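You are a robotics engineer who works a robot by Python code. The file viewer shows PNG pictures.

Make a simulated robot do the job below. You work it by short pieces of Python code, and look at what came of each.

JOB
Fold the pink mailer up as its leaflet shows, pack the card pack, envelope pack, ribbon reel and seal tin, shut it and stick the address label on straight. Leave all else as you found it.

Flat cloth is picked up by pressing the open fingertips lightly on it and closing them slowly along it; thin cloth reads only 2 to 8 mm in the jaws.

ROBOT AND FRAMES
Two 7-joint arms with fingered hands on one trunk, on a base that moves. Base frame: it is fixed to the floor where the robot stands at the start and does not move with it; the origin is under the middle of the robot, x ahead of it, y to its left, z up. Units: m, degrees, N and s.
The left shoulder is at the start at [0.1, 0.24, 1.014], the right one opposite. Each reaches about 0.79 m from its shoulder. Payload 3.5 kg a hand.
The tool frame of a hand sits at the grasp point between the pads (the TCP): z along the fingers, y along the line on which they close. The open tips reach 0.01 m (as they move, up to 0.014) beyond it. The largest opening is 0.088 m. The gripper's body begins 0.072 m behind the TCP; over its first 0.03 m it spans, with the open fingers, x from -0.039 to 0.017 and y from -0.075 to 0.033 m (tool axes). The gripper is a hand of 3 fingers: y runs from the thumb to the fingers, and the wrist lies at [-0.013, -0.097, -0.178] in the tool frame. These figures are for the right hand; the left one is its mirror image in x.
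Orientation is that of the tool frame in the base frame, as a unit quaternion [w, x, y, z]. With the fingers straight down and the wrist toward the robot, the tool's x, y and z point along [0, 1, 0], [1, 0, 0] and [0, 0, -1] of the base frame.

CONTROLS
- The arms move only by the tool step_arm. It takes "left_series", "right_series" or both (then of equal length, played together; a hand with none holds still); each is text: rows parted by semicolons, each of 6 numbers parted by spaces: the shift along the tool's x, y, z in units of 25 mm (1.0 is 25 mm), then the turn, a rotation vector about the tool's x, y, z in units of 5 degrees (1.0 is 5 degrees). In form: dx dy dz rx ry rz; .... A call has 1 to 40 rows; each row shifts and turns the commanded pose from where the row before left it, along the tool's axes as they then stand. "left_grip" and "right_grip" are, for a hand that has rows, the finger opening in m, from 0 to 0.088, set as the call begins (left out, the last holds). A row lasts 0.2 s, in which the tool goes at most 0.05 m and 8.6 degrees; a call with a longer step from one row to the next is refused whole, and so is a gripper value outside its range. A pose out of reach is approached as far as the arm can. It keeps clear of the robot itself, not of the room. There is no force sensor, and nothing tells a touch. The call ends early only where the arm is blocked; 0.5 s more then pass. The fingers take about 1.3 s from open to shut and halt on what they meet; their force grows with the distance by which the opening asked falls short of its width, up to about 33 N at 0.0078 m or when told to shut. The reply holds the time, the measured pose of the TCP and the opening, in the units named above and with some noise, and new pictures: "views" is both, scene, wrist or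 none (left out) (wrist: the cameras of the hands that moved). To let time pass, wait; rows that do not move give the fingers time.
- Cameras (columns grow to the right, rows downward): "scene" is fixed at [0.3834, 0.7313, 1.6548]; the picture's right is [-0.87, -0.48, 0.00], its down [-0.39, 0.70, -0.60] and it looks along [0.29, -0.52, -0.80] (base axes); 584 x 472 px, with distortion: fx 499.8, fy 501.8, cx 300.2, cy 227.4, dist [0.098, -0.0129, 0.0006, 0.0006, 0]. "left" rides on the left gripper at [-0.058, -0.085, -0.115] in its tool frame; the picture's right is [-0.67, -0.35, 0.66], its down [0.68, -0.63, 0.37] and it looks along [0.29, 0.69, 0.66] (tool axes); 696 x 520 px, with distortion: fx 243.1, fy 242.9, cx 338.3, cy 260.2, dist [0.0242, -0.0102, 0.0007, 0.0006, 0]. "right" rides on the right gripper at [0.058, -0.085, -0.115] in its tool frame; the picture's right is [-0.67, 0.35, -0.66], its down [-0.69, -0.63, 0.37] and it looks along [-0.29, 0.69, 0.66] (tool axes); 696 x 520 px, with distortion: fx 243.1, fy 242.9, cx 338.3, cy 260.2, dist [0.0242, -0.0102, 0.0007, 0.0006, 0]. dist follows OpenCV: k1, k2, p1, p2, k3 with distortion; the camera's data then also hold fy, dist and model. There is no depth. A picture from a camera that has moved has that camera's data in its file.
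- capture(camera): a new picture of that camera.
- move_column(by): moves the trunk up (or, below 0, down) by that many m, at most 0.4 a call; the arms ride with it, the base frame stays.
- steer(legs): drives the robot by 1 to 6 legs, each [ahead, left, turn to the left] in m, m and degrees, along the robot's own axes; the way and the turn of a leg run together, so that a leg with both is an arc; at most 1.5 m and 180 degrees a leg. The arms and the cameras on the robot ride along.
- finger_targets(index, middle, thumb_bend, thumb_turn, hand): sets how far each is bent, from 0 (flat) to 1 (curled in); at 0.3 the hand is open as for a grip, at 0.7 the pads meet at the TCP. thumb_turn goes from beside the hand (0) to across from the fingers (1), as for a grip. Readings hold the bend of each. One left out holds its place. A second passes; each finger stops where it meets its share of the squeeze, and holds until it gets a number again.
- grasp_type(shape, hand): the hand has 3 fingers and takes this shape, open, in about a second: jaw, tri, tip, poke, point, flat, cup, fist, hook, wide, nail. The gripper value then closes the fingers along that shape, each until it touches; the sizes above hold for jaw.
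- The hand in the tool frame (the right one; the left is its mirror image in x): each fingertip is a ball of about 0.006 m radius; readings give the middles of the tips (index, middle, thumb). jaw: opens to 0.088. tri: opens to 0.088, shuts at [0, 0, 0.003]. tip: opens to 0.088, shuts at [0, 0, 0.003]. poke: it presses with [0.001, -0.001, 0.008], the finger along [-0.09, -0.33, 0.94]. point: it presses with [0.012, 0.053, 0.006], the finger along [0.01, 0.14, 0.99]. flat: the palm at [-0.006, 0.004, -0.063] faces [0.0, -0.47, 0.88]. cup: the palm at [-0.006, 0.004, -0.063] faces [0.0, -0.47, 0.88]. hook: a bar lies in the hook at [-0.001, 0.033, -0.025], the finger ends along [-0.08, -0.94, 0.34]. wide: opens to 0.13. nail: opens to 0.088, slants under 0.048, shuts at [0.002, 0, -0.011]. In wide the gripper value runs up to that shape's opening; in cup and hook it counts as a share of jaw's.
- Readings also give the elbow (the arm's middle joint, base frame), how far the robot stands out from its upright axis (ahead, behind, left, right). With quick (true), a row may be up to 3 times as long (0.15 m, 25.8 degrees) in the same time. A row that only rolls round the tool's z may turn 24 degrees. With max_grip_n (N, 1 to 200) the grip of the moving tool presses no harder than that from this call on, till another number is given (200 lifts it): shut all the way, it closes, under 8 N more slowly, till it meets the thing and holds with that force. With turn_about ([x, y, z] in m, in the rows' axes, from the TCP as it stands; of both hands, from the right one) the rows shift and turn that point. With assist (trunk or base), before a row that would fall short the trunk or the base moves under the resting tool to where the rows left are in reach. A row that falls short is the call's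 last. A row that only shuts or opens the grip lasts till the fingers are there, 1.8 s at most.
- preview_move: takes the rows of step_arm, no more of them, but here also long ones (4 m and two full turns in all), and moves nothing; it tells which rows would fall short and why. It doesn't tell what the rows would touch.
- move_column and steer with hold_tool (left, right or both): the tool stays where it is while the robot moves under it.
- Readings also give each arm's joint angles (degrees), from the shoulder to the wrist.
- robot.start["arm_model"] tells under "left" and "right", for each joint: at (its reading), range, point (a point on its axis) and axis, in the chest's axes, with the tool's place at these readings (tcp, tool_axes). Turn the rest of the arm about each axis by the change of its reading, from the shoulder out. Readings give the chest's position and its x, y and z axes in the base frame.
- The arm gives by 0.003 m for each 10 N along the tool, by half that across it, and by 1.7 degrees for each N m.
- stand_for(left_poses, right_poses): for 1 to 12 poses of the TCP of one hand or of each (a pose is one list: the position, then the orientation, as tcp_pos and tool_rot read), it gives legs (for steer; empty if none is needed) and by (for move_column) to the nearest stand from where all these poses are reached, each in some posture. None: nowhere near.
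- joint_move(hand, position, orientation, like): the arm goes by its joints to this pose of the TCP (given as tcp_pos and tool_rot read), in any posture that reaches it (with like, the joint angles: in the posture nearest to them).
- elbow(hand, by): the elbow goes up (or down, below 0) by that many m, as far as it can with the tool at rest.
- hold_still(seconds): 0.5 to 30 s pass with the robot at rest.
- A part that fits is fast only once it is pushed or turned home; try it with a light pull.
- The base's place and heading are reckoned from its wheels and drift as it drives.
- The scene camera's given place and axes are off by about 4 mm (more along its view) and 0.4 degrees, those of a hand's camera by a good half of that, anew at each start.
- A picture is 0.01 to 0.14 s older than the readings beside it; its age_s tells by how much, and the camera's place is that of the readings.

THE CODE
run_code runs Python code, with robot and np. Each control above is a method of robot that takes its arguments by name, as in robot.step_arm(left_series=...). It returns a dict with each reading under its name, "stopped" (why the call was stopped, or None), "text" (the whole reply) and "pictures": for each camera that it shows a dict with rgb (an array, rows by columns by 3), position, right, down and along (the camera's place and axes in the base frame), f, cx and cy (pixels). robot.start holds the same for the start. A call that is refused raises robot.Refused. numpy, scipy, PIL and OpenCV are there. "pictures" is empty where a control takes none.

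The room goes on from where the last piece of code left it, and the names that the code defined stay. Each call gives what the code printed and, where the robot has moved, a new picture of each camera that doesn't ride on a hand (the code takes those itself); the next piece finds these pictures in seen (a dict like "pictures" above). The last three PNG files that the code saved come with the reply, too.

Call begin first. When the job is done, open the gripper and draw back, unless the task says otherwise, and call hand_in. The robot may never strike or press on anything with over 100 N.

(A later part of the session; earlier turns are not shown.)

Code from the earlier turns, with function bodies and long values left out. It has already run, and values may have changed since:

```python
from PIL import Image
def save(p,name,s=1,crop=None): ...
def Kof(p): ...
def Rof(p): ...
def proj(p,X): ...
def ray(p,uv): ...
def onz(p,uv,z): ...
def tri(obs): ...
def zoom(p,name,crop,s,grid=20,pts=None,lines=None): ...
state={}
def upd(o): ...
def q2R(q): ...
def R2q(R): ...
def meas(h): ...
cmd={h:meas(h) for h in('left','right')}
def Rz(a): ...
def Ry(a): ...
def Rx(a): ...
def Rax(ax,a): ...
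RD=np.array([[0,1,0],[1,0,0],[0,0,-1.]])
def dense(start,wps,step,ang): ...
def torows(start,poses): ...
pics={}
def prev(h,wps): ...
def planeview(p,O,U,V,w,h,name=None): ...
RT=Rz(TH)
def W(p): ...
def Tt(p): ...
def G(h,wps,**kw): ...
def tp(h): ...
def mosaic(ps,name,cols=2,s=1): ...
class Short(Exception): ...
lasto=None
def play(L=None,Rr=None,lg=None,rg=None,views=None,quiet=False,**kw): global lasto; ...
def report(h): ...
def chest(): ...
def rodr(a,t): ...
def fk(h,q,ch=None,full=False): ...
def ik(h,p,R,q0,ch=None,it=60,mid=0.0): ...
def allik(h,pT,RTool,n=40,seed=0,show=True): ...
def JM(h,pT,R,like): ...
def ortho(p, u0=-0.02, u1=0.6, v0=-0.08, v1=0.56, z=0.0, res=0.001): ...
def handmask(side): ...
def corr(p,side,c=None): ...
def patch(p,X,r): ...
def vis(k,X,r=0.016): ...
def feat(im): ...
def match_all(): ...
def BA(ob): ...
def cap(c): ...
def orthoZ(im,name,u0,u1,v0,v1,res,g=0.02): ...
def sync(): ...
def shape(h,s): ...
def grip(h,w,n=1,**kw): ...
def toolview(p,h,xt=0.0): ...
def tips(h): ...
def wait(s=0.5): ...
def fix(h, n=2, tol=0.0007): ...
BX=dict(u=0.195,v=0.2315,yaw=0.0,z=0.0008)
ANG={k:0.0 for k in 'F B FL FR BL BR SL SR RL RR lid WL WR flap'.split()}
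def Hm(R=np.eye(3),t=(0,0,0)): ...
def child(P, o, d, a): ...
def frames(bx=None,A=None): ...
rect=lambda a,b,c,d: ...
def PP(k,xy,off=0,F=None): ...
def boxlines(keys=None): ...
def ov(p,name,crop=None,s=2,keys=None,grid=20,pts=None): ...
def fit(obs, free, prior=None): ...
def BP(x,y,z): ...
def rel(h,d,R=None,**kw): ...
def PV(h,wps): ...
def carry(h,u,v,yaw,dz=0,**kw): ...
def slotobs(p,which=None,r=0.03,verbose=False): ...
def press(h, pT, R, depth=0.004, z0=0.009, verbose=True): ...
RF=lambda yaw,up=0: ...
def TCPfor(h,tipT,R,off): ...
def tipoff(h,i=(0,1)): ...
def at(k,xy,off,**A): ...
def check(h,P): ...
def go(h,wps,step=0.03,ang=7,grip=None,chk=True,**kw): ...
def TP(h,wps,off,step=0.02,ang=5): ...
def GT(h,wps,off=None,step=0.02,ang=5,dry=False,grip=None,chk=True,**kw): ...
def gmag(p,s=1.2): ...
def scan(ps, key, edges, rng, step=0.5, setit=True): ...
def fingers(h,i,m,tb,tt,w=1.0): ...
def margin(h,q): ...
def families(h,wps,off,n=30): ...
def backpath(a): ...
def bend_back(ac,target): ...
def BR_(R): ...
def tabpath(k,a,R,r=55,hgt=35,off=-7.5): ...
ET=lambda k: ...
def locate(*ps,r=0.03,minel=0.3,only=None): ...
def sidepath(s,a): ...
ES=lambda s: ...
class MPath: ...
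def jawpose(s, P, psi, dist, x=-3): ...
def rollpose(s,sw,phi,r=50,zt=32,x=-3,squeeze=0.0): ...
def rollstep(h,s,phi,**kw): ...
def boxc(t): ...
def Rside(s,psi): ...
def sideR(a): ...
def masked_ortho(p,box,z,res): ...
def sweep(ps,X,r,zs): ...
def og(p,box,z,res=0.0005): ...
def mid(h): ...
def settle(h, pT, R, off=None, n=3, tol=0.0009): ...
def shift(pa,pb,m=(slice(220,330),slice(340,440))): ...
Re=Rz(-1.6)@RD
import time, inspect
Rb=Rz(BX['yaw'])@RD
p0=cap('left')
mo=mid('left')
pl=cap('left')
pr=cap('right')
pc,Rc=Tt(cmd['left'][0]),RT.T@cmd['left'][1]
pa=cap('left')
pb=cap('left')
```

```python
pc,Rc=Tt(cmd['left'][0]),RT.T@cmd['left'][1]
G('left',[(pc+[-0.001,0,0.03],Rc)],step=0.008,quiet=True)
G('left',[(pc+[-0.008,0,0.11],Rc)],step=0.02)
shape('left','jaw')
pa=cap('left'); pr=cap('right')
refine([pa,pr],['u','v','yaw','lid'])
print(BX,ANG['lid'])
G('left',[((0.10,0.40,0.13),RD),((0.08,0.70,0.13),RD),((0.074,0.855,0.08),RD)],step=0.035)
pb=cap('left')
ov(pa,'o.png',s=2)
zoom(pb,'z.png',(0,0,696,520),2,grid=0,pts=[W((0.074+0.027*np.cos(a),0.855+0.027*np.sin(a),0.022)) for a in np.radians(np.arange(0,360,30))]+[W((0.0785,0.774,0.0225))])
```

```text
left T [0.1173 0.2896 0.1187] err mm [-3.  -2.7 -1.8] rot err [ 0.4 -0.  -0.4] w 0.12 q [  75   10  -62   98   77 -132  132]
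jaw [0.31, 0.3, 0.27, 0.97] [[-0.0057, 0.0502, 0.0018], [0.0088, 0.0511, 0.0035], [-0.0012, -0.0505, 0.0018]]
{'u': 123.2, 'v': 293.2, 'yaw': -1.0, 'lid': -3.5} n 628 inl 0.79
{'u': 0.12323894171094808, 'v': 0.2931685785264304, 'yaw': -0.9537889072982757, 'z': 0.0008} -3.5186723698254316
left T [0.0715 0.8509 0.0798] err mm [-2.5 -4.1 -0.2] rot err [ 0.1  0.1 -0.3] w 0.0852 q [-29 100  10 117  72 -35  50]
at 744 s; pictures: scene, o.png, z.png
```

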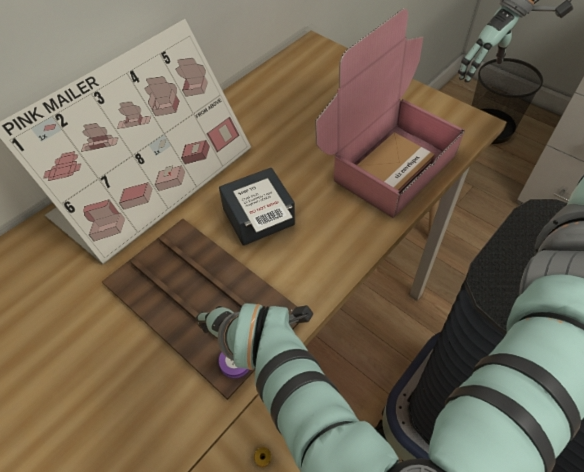

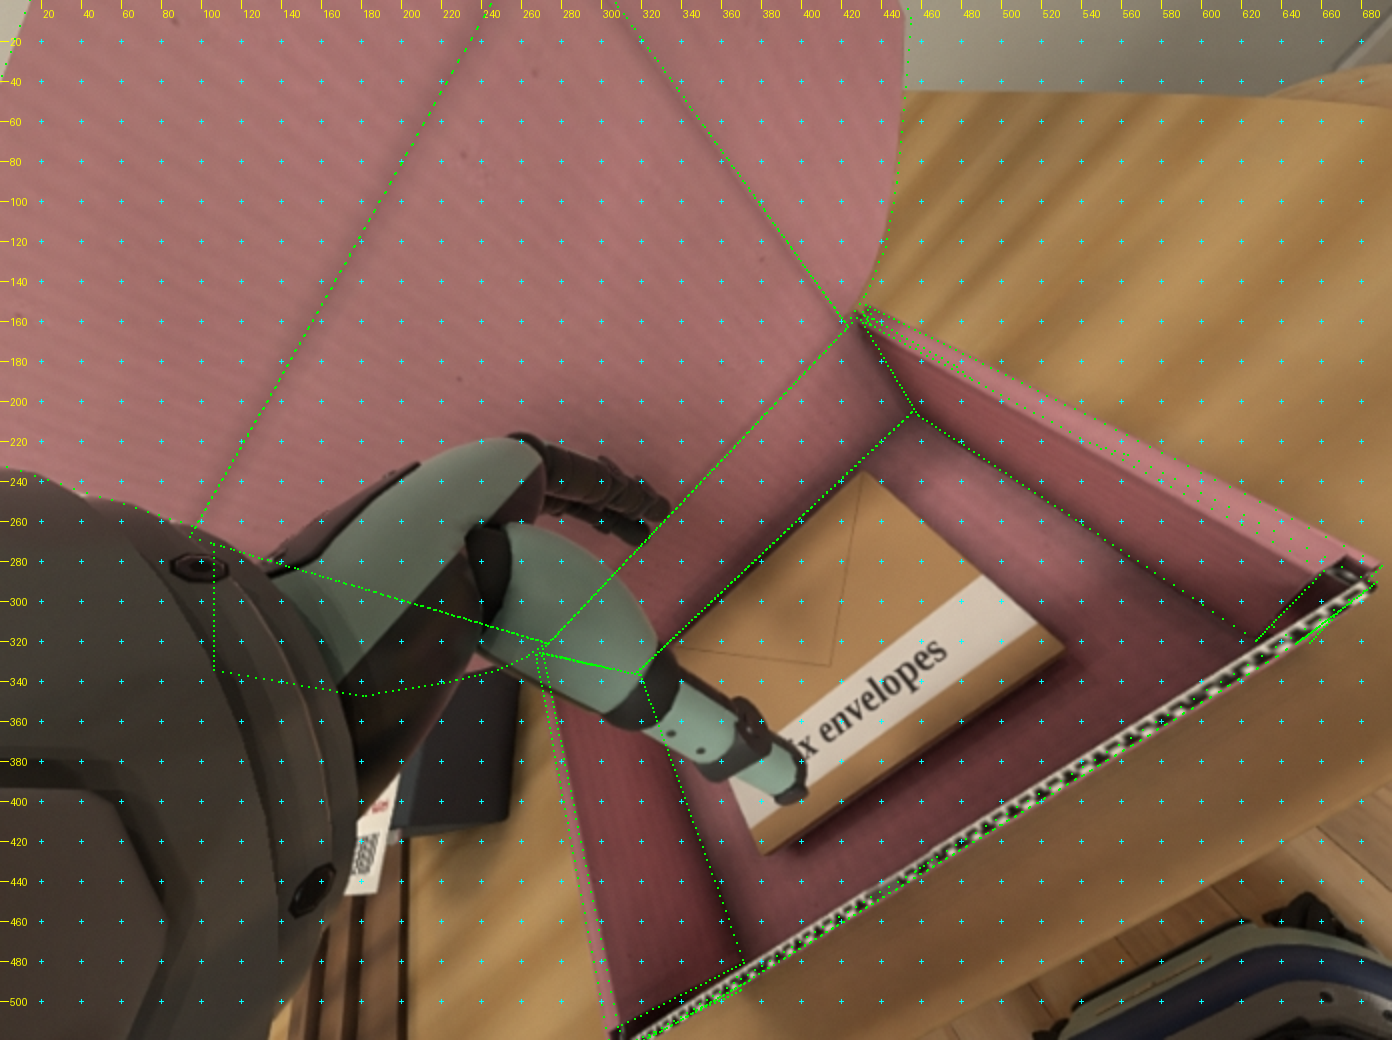

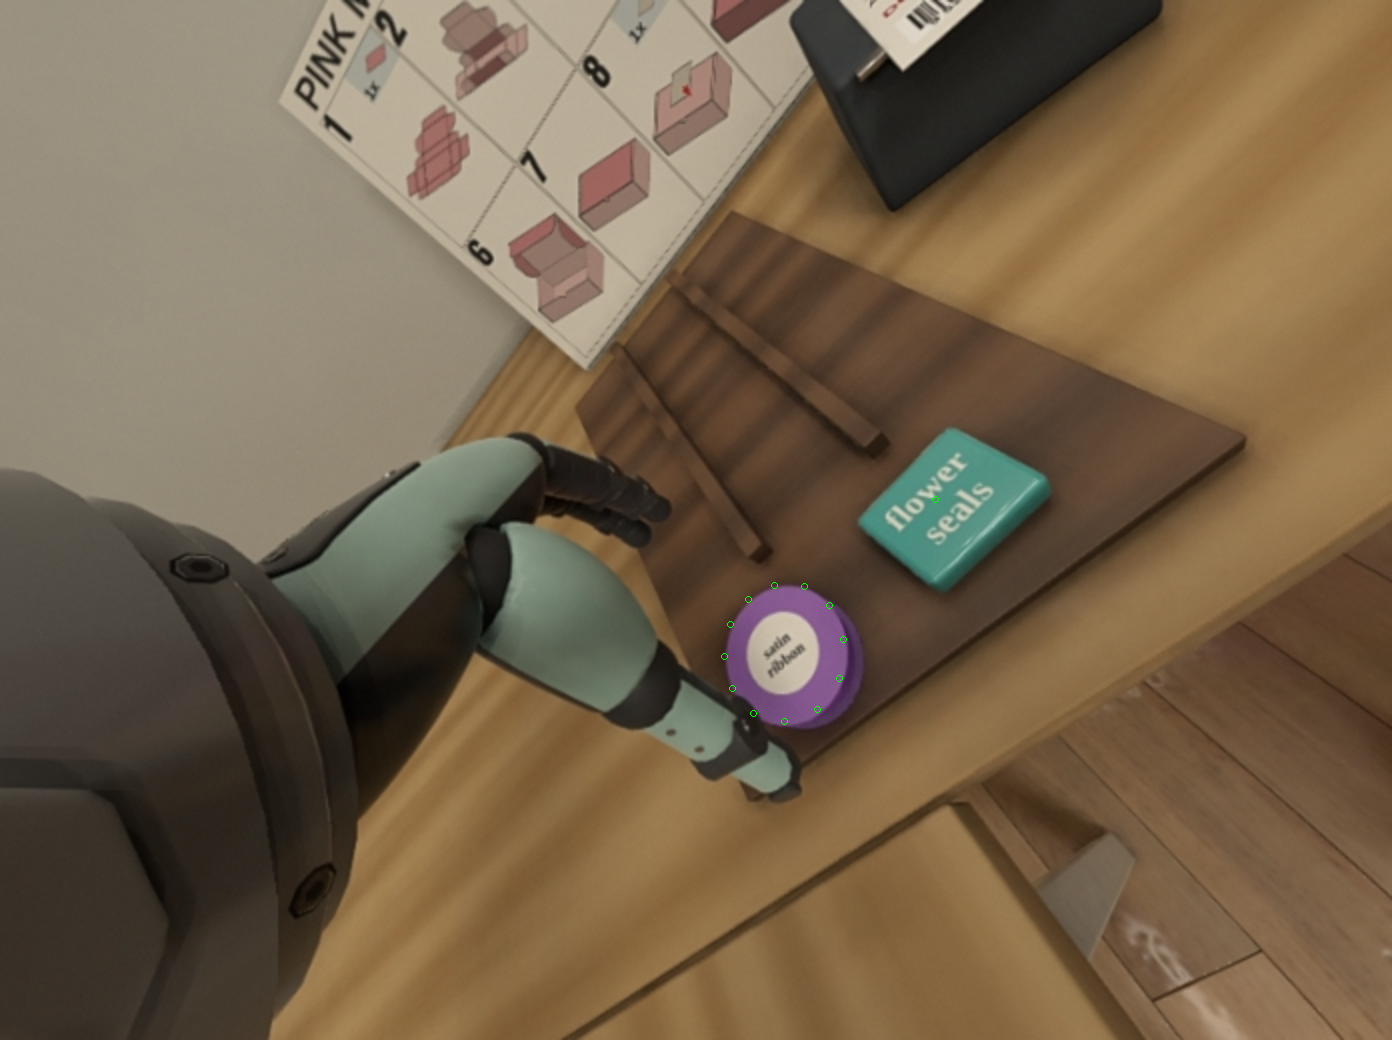

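```python
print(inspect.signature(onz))
for nm,uv,z in [('rail L end',(376,277),0.014),('rail R end',(437,222),0.014),('reel c',(391.5,326.5),0.022),('tin a',(475,213),0.0225),('tin b',(523,238),0.0225),('tin c',(469,286),0.0225),('tin d',(428,260),0.0225)]:
    print(nm,Tt(onz(pb,uv,0.82+z)))
im=ortho(pb,0.02,0.2,0.70,0.92,0.022,0.00025)
Image.fromarray(im).save('o.png') if isinstance(im,np.ndarray) else im.save('o.png')
```

```text
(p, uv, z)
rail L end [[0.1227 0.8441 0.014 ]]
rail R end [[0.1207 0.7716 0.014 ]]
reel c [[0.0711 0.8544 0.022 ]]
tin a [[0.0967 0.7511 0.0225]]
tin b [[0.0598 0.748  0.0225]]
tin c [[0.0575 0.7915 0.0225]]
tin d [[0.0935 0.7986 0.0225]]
at 744 s; pictures: o.png
```

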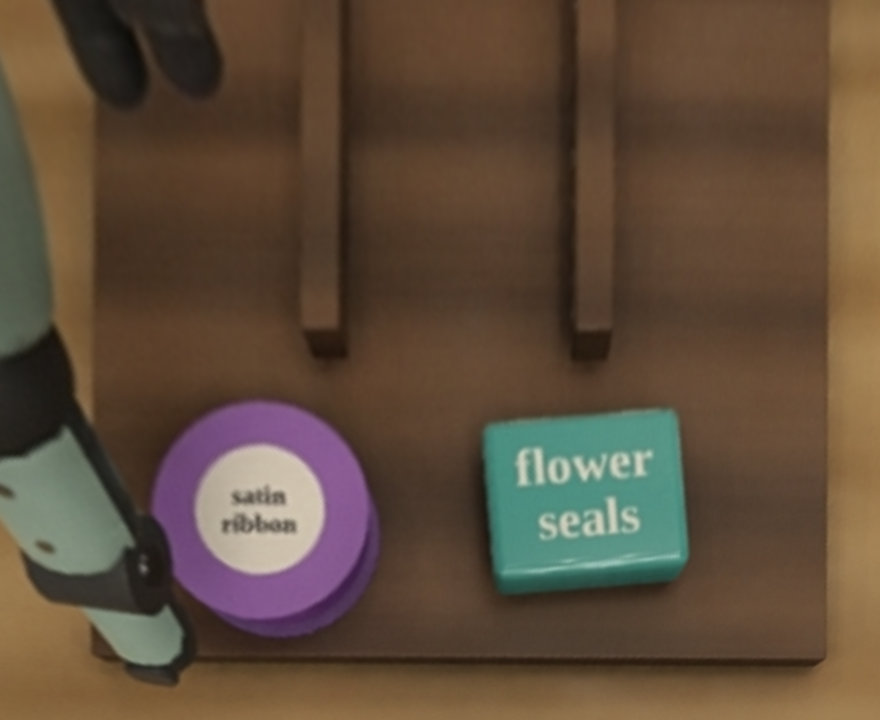

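```python
Rr0=Rz(15)@RD
G('left',[((0.0725,0.855,0.05),Rr0)],grip=0.070,step=0.015)
wait(0.5)
settle('left',np.array((0.0725,0.855,0.034)),Rr0,n=3)
print(tips('left'))
pc,Rc=Tt(cmd['left'][0]),RT.T@cmd['left'][1]
G('left',[(pc+[0,0,-0.018],Rc)],step=0.006)
print(tips('left'))
pa=cap('left'); save(pa,'l.png',2)
```

```text
left T [0.0748 0.8529 0.0512] err mm [ 2.3 -2.1  1.2] rot err [ 0.5 -0.  -0.3] w 0.0731 q [-12  91  -5 119  58 -53  77]
settled [0.4 3.5 0.5] [ 0.1 -0.2 -0.3]
[[0.1141 0.8635 0.0334]
 [0.1108 0.8763 0.0355]
 [0.0334 0.847  0.0345]]
left T [0.0736 0.8557 0.0183] err mm [ 0.3 -2.6  0. ] rot err [ 0.3 -0.4 -0.3] w 0.0733 q [ -9  85 -10 116  54 -52  74]
[[0.1144 0.8622 0.0138]
 [0.1112 0.875  0.0159]
 [0.0338 0.8458 0.0149]]
at 748 s; pictures: scene, l.png
```

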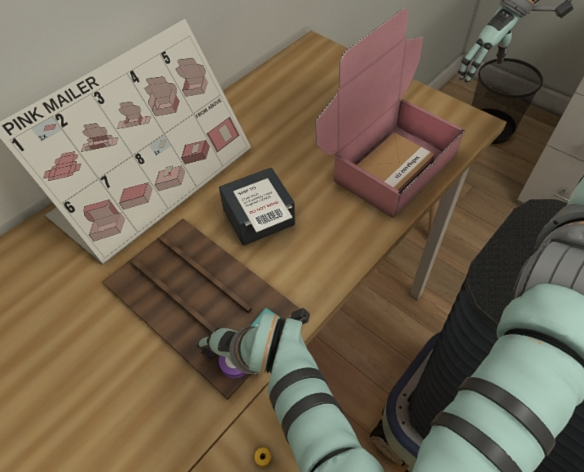

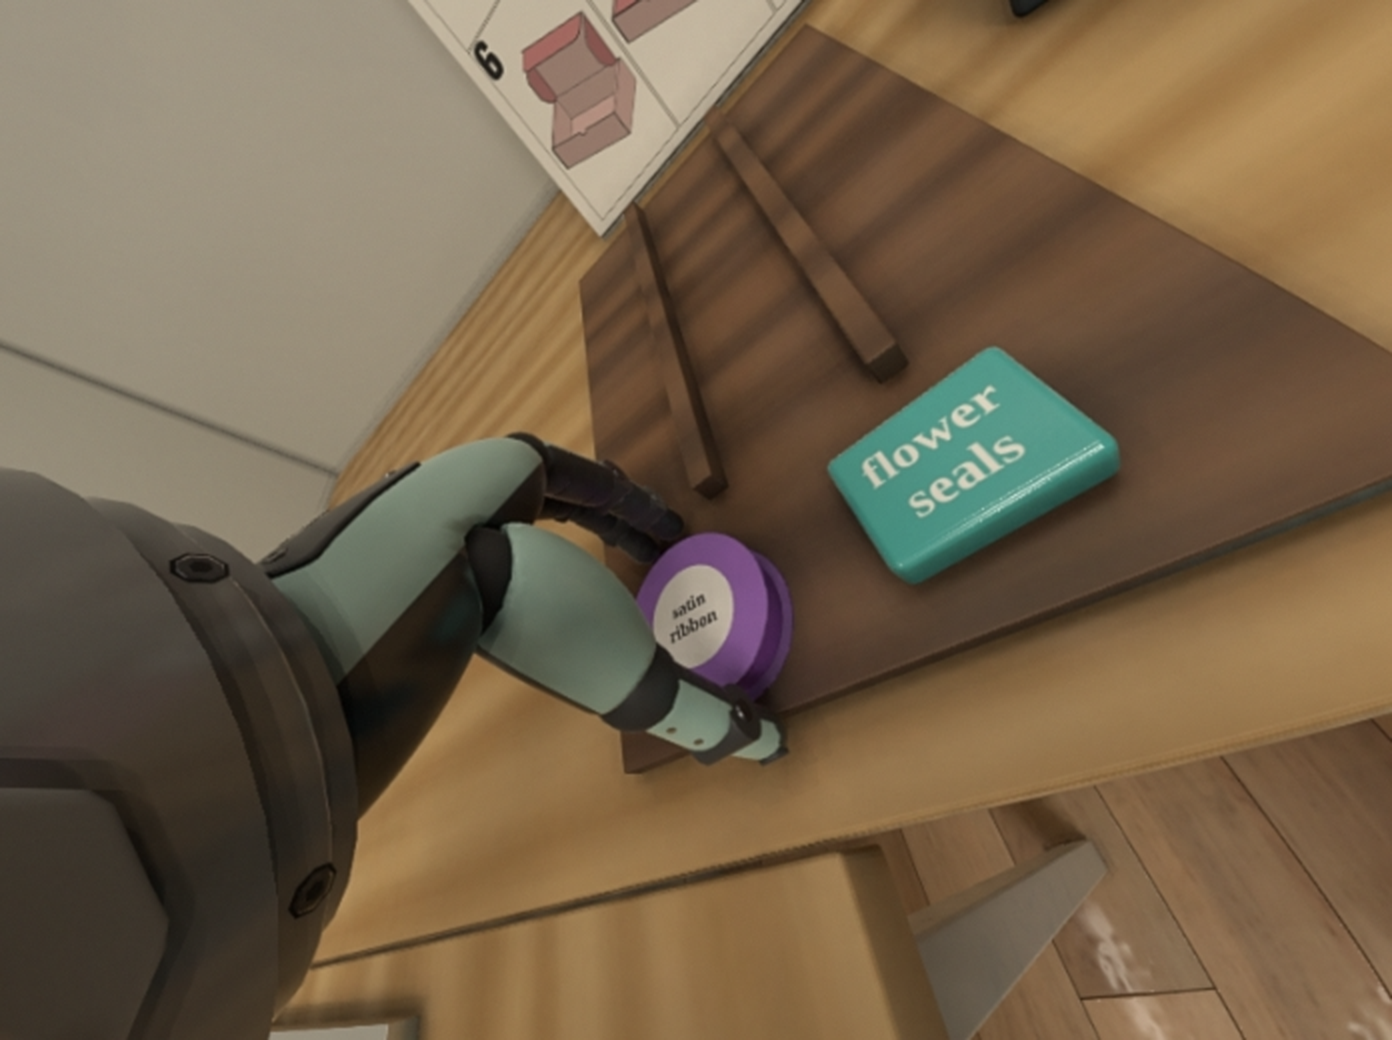

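```python
rel('left',(0,-0.0015,0.0015),quiet=True)
grip('left',0.03,3,max_grip_n=12)
print(tips('left'))
p0=cap('left')
rel('left',(0,0,0.025),step=0.008)
pa=cap('left'); print(shift(p0,pa,(slice(270,340),slice(330,395))))
mosaic([p0,pa],'m.png',2,1)
```

```text
left T [0.075  0.8551 0.0205] err mm [ 1.6 -1.6  0.7] rot err [ 0.3 -0.4 -0.3] w 0.0475 q [ -9  85 -10 116  54 -53  74]
[[0.1031 0.8576 0.0163]
 [0.1001 0.8705 0.0171]
 [0.0438 0.8473 0.0176]]
left T [0.0746 0.854  0.0454] err mm [ 1.2 -2.7  0.6] rot err [ 0.3 -0.4 -0.3] w 0.0473 q [-12  90  -6 119  57 -52  76]
[0.01 0.18]
at 751 s; pictures: scene, m.png
```

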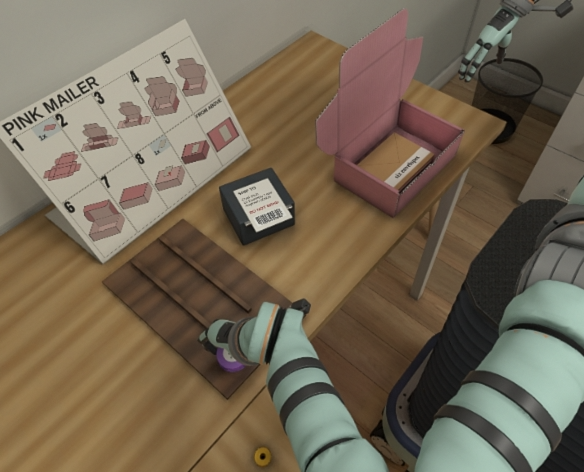

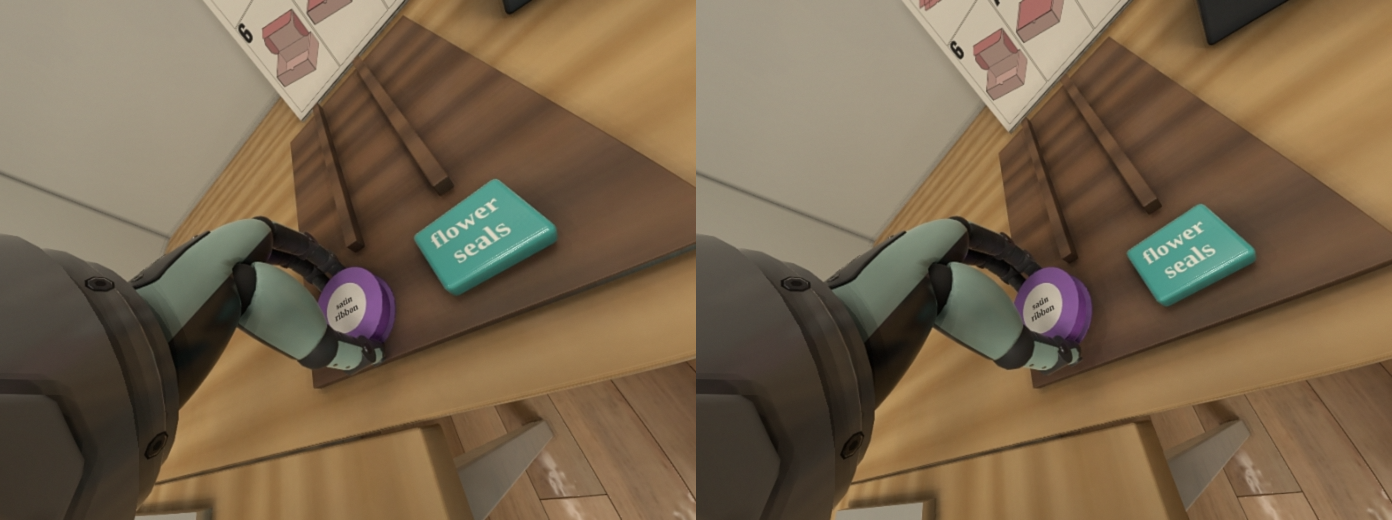

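```python
mo=mid('left'); Rb=Rz(BX['yaw'])@RD
GT('left',[((0.074,0.85,0.12),Rr0),((0.085,0.60,0.125),RD),(BP(0,33,125),Rb)],off=mo,step=0.03)
settle('left',BP(8,33,60),Rb,n=2)
pc,Rc=Tt(cmd['left'][0]),RT.T@cmd['left'][1]
G('left',[(pc+[0,0,-0.022],Rc)],step=0.008)
print(boxc(tips('left')))
pa=cap('left'); print(shift(p0,pa,(slice(270,340),slice(330,395))))
pr=cap('right')
mosaic([pa,pr],'m.png',2,1)
```

```text
left T [0.1274 0.3207 0.1264] err mm [ 0.7 -4.2 -2.1] rot err [ 0.2 -0.1 -0.3] w 0.0459 q [  75   16  -62  103   80 -131  132]
settled [-0.4 -2.1 -0.4] [-0.3  0.2  0.2]
left T [0.1347 0.3234 0.0422] err mm [-1.2 -3.   1. ] rot err [ 0.2 -0.1 -0.3] w 0.0459 q [  68   15  -68   97   63 -116  124]
[[ 38.9  25.9  38.6]
 [ 37.5  39.9  39.6]
 [-22.2  29.5  40.6]]
[-0.11  0.46]
at 761 s; pictures: scene, m.png
```

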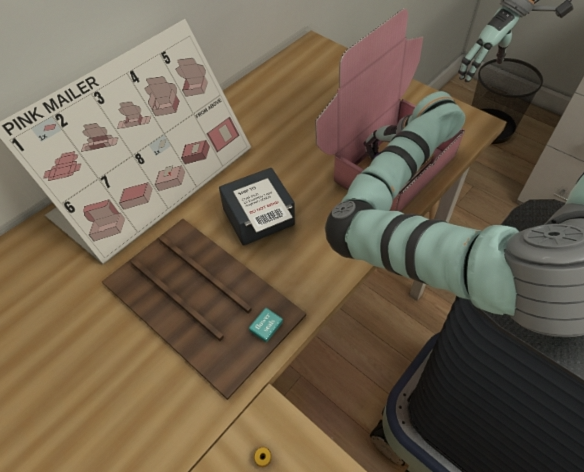

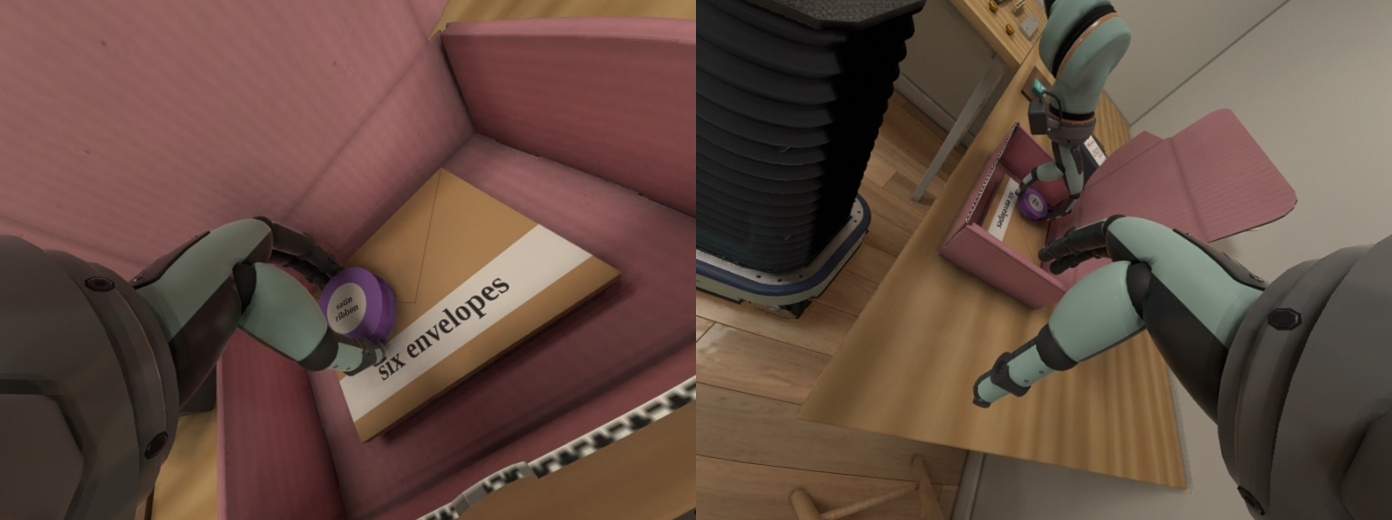

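```python
rel('left',(0,0.002,-0.0085),step=0.004)
print(boxc(tips('left')))
pa=cap('left'); print(shift(p0,pa,(slice(270,340),slice(330,395))))
grip('left',0.072,2,max_grip_n=200)
rel('left',(0,0,0.03),step=0.01,quiet=True)
pb=cap('left')
rel('left',(-0.01,0,0.07),step=0.025,quiet=True)
Rt=Rz(4.5)@RD
G('left',[((0.085,0.55,0.13),RD),((0.078,0.773,0.10),Rt),((0.078,0.773,0.055),Rt)],step=0.035,grip=0.058)
pc_=cap('left')
mosaic([pa,pb,pc_],'m.png',2,1)
im=ortho(pc_,0.02,0.2,0.70,0.92,0.0225,0.00025)
Image.fromarray(im).save('o.png') if isinstance(im,np.ndarray) else im.save('o.png')
```

```text
left T [0.1368 0.3261 0.0333] err mm [ 0.9 -2.4  0.6] rot err [ 0.  -0.3 -0.3] w 0.0467 q [  67   15  -69   97   61 -114  123]
[[ 41.   28.6  29.8]
 [ 39.7  43.   29.7]
 [-20.6  32.6  30.1]]
[-0.02  0.51]
left T [0.1369 0.3264 0.033 ] err mm [ 1.  -2.   0.3] rot err [ 0.  -0.2 -0.3] w 0.0718 q [  67   15  -69   97   61 -114  123]
left T [0.0803 0.7682 0.0572] err mm [ 2.3 -4.8  2.2] rot err [ 0.2 -0.1 -0.1] w 0.0587 q [  2  85 -14 128  60 -64  76]
at 768 s; pictures: scene, m.png, o.png
```

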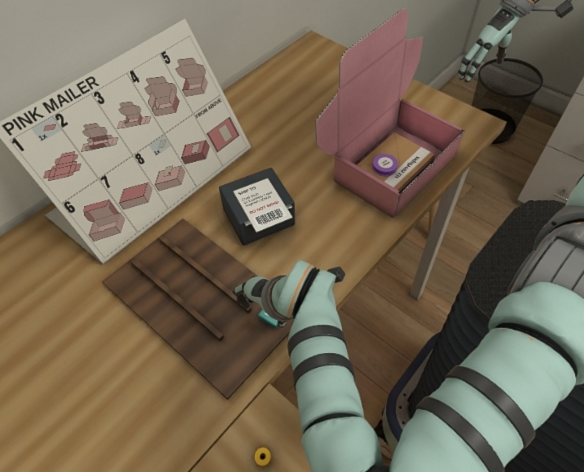

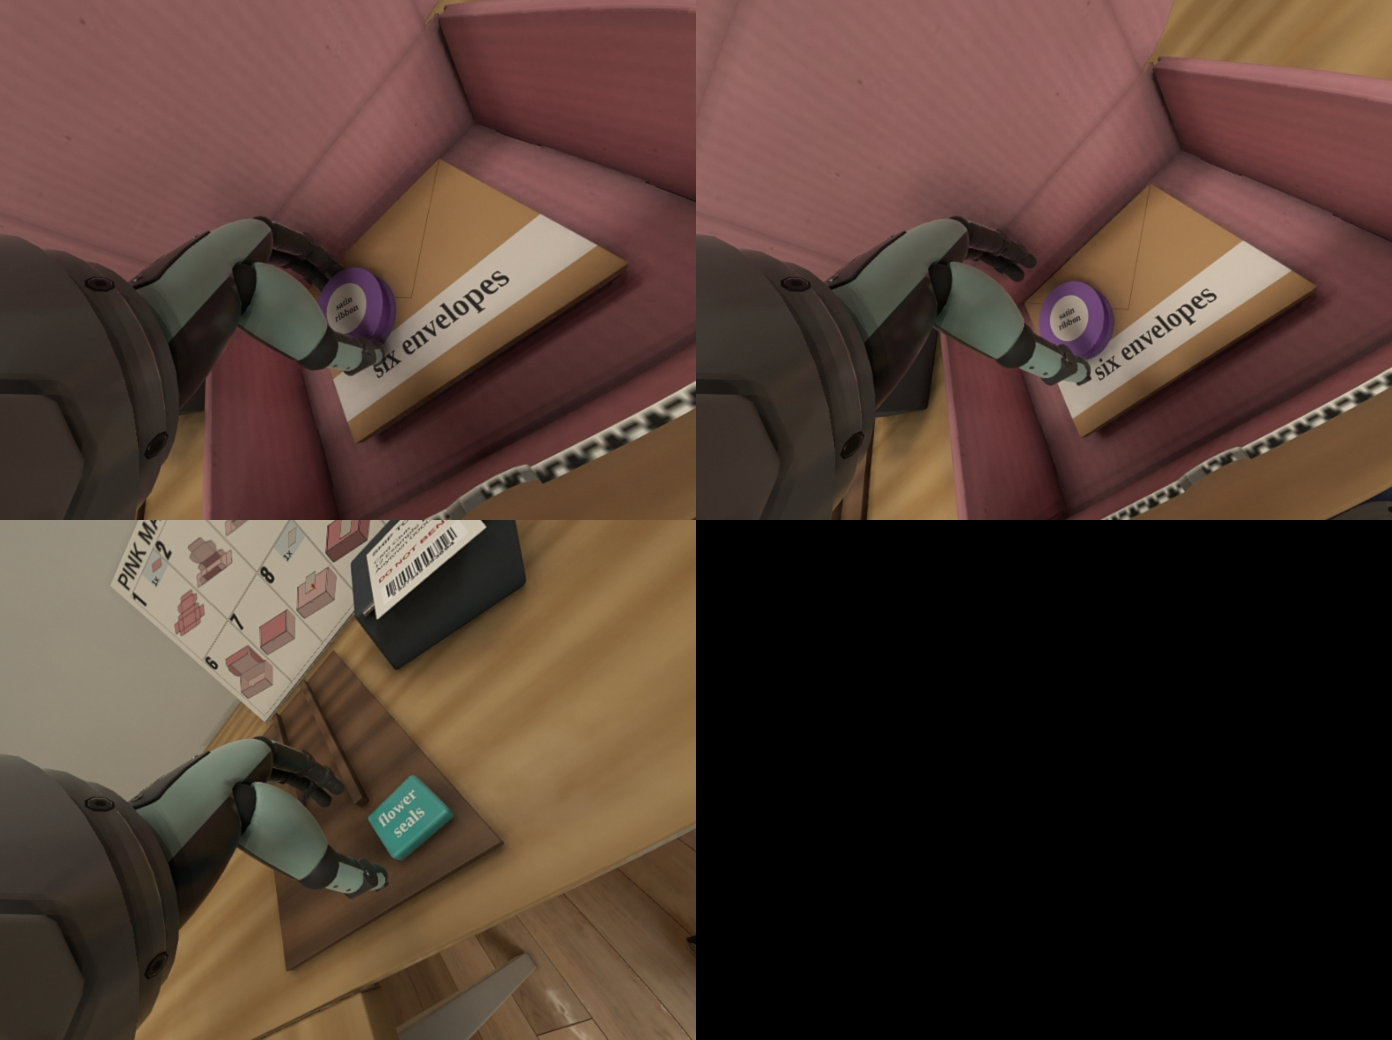

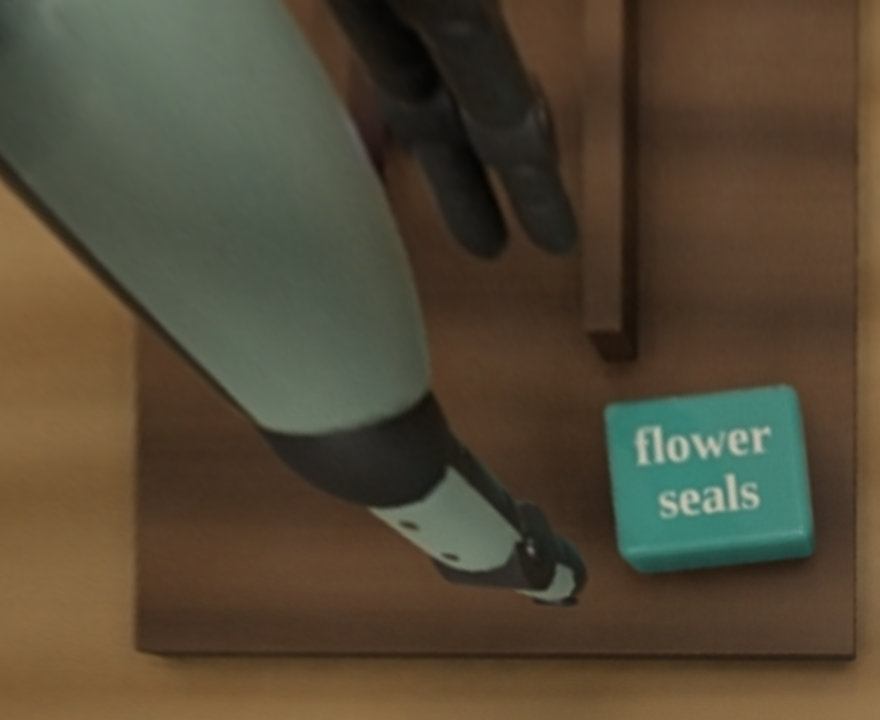

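```python
print(state.get('text'))
print(tp('left'))
pd_=cap('left'); pr=cap('right'); ps=robot.capture(camera='scene')['pictures']['scene']
zoom(ps,'s.png',(180,240,360,400),5,grid=0)
zoom(pr,'r.png',(300,40,420,160),7,grid=0)
im=ortho(pd_,0.02,0.2,0.70,0.92,0.0225,0.00025)
Image.fromarray(im).save('o.png') if isinstance(im,np.ndarray) else im.save('o.png')
```

```text
None
(array([0.0803, 0.7682, 0.0572]), array([[-0.0764,  0.9971,  0.0024],
       [ 0.9971,  0.0764,  0.0032],
       [ 0.003 ,  0.0026, -1.    ]]))
at 768 s; pictures: s.png, r.png, o.png
```

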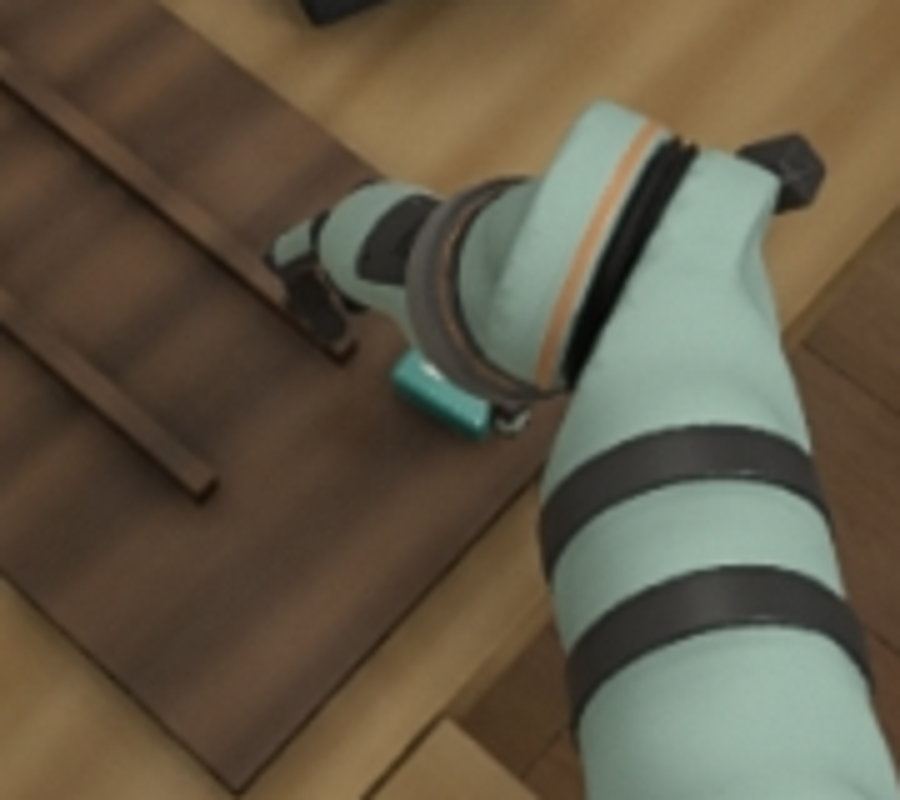

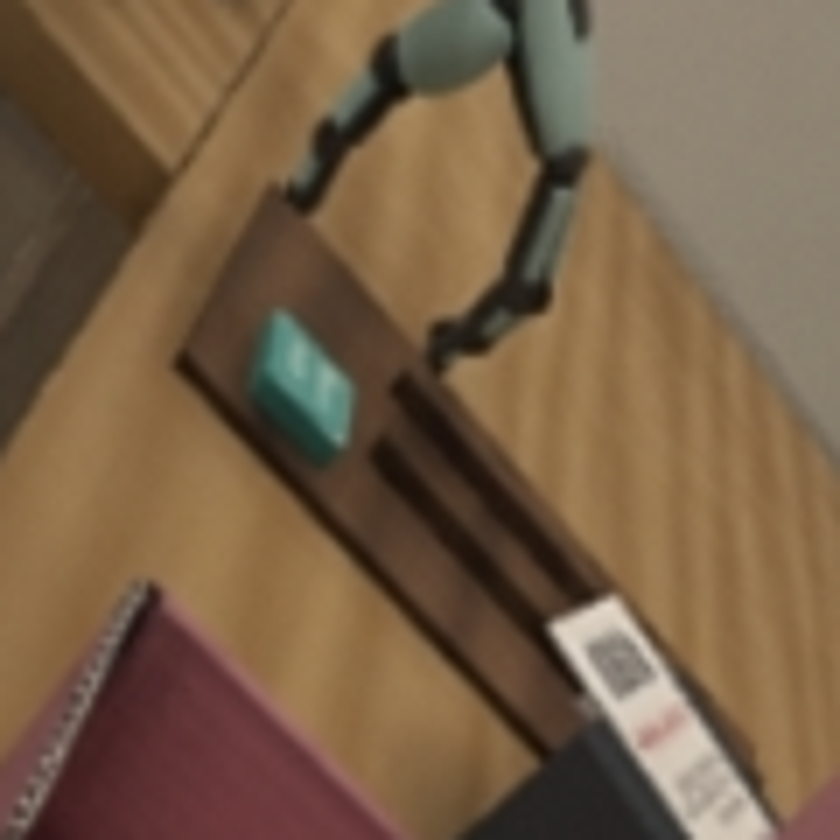

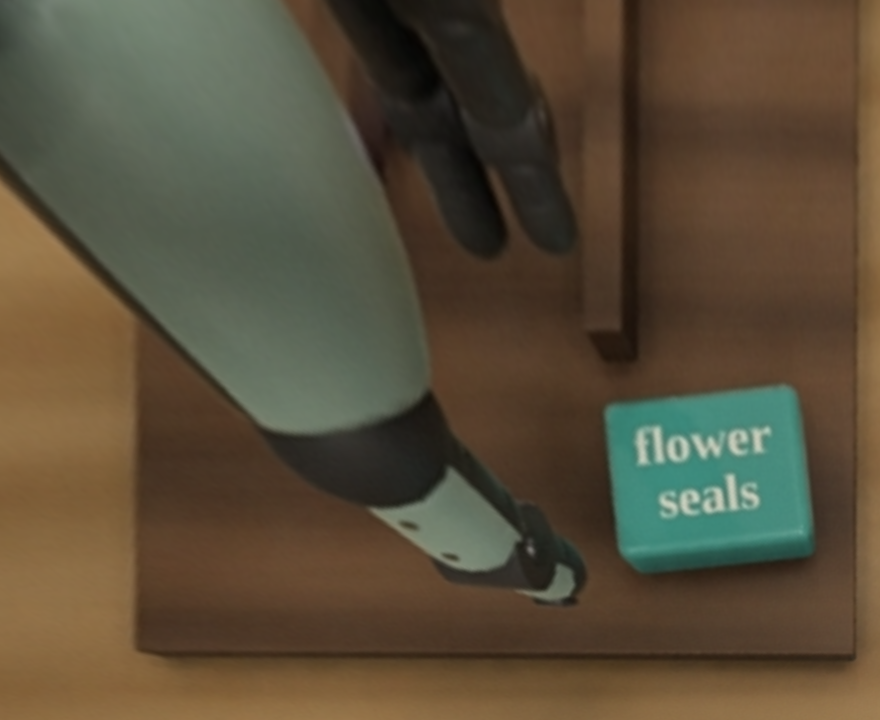

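```python
print(lasto['text'])
print(cmd['left'][0], Tt(cmd['left'][0]))
print([k for k in pics])
s0=robot.start['pictures']['scene']
mosaic([s0,ps],'m.png',2,1.3)
print(state.keys())
```

```text
clock: 768.4
left_tcp_pos: [0.6386, 0.3986, 0.8772]
left_tool_rot: [0.0, 0.75, 0.661, 0.002]
left_width: 0.0587
left_shape: jaw
left_bend: [0.44, 0.44, 0.43, 0.99]
left_fingertips: [[-0.0047, 0.0351, 0.0032], [0.0081, 0.0351, 0.0026], [-0.0004, -0.0349, 0.0035]]
left_joint angles: [2.0, 85.2, -14.0, 128.2, 59.5, -64.0, 75.8]
left_elbow: [0.3489, 0.6306, 1.1253]
right_tcp_pos: [0.4959, -0.2796, 0.9785]
right_tool_rot: [0.001, 0.23, 0.973, 0.002]
right_width: 0.0856
right_shape: jaw
right_bend: [0.32, 0.3, 0.33, 0.97]
right_fingertips: [[0.0059, 0.0491, 0.002], [-0.0094, 0.0499, 0.003], [0.0001, -0.0513, 0.0004]]
right_joint angles: [106.7, 101.4, -114.9, 114.2, -56.4, 54.2, 96.7]
right_elbow: [0.1959, -0.4183, 1.2632]
left joints allow a turn about the tool's z of: [30.0, -60.0]
trunk travel left (down, up): [-0.239, 0.216]
robot x, y, heading: [0.1676, 0.1146, -11.7]
stands out: [0.464, 0.248, 0.608, 0.588]
chest position: [0.1752, 0.1125, 1.1623]
chest axes: [[0.9716, -0.2003, -0.1261], [0.2019, 0.9794, -0.0002], [0.1236, -0.0253, 0.992]]
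[0.6373 0.4037 0.875 ] [0.078 0.773 0.055]
['scene', 'left', 'right']
dict_keys(['stopped', 'clock', 'left_tcp_pos', 'left_tool_rot', 'left_width', 'left_shape', 'left_bend', 'left_fingertips', 'left_joint angles', 'left_elbow', 'right_tcp_pos', 'right_tool_rot', 'right_width', 'right_shape', 'right_bend', 'right_fingertips', 'right_joint angles', 'right_elbow', 'trunk travel left (down, up)', 'robot x, y, heading', 'stands out', 'chest position', 'chest axes', 'arm_model', "left joints allow a turn about the tool's z of", 'stopped in row 1 (right hand)', "right joints allow a turn about the tool's z of", 'left hand out of reach, approached as far as the arm can', 'right hand out of reach, approached as far as the arm can'])
at 768 s; pictures: m.png
```

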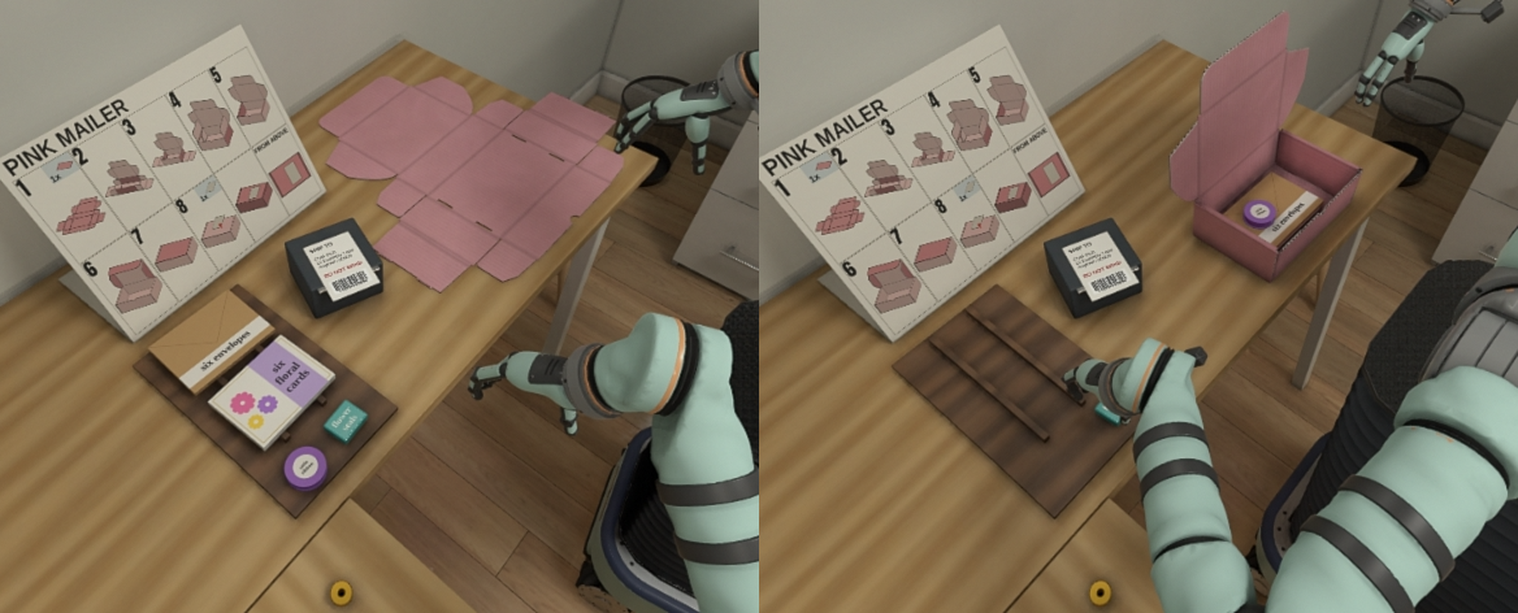

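```python
Rt=Rz(5.4)@RD
G('left',[((0.083,0.7443,0.045),Rt)],step=0.01,quiet=True)
settle('left',np.array((0.083,0.7443,0.036)),Rt,n=2)
rel('left',(0,0,-0.0195),step=0.006)
print(tips('left'))
pa=cap('left')
grip('left',0.02,3,max_grip_n=12)
print(tips('left'))
p0=cap('left')
rel('left',(0,0,0.025),step=0.008)
pb=cap('left'); print(shift(p0,pb,(slice(270,340),slice(330,395))))
mosaic([pa,p0,pb],'m.png',2,1)
```

```text
settled [ 0.6 -0.   0.6] [ 0.1  0.1 -0.1]
left T [0.0832 0.7441 0.0176] err mm [ 0.9 -1.9  0.3] rot err [ 0.2  0.  -0.5] w 0.0586 q [  7  75 -22 127  52 -71  79]
[[0.1186 0.7427 0.0143]
 [0.1174 0.7554 0.015 ]
 [0.0485 0.7405 0.0142]]
left T [0.0832 0.7439 0.0178] err mm [ 1.  -2.1  0.5] rot err [ 0.2  0.  -0.5] w 0.0341 q [  7  75 -22 127  52 -71  79]
[[0.1058 0.7408 0.0151]
 [0.1038 0.7549 0.015 ]
 [0.0584 0.7416 0.0159]]
left T [0.0829 0.7425 0.0426] err mm [ 0.7 -3.5  0.3] rot err [ 0.2  0.  -0.5] w 0.0335 q [  8  78 -19 129  57 -72  81]
[0.13 0.36]
at 775 s; pictures: scene, m.png
```

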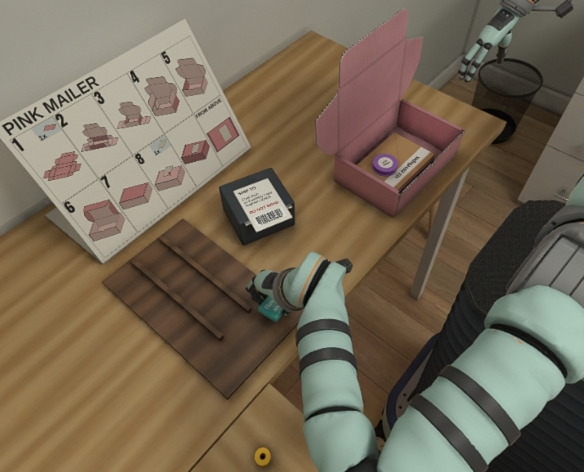

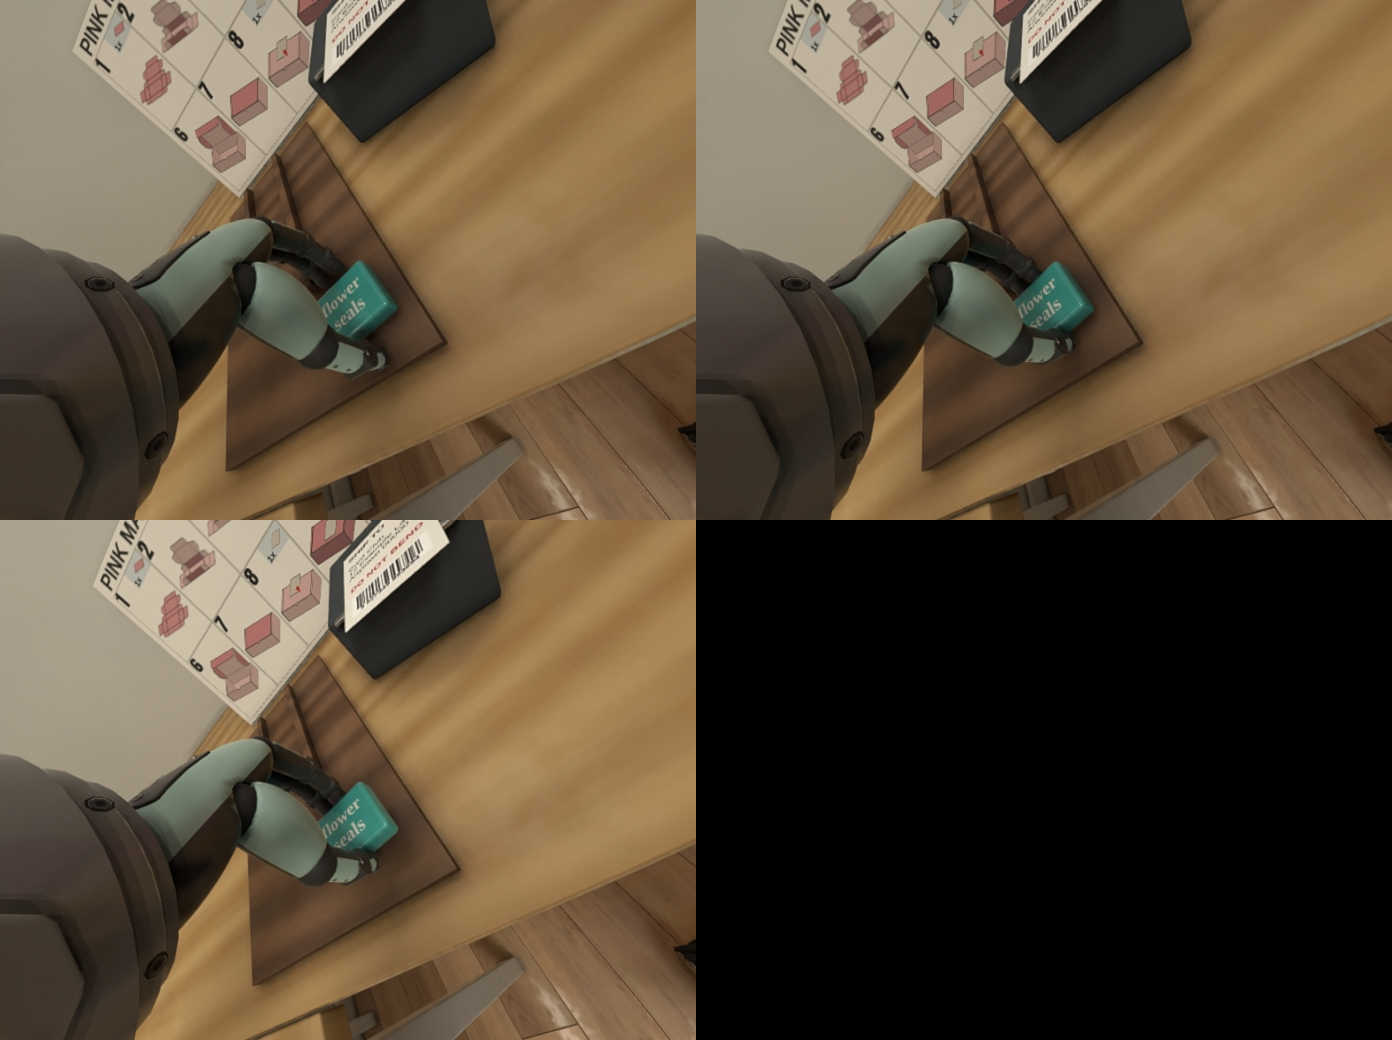

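```python
mo=mid('left'); Rb=Rz(BX['yaw'])@RD
GT('left',[((0.083,0.744,0.125),Rt),((0.095,0.60,0.13),RD),(BP(0,-33,125),Rb)],off=mo,step=0.018)
GT('left',[(BP(8,-33,62),Rb)],off=mo,step=0.015,quiet=True)
settle('left',BP(8,-33,52),Rb,n=2)
rel('left',(0,0.001,-0.016),step=0.008)
print(boxc(tips('left')))
pa=cap('left'); print(shift(p0,pa,(slice(270,340),slice(330,395))))
pr=cap('right')
mosaic([pa,pr],'m.png',2,1)
```

```text
left T [0.1242 0.2533 0.1276] err mm [-0.7 -5.6 -0.6] rot err [ 0.3 -0.2 -0.1] w 0.0336 q [  81    4  -63   90   77 -128  131]
settled [0.7 0.5 0.6] [-0.1  0.2 -0. ]
left T [0.1321 0.2592 0.0416] err mm [-2.5 -5.7 -0.9] rot err [ 0.5  0.  -0.3] w 0.0336 q [  73    4  -70   84   62 -112  124]
[[ 31.5 -37.9  37.6]
 [ 30.9 -24.9  38.8]
 [-16.9 -33.9  38.5]]
[0.18 0.45]
at 786 s; pictures: scene, m.png
```

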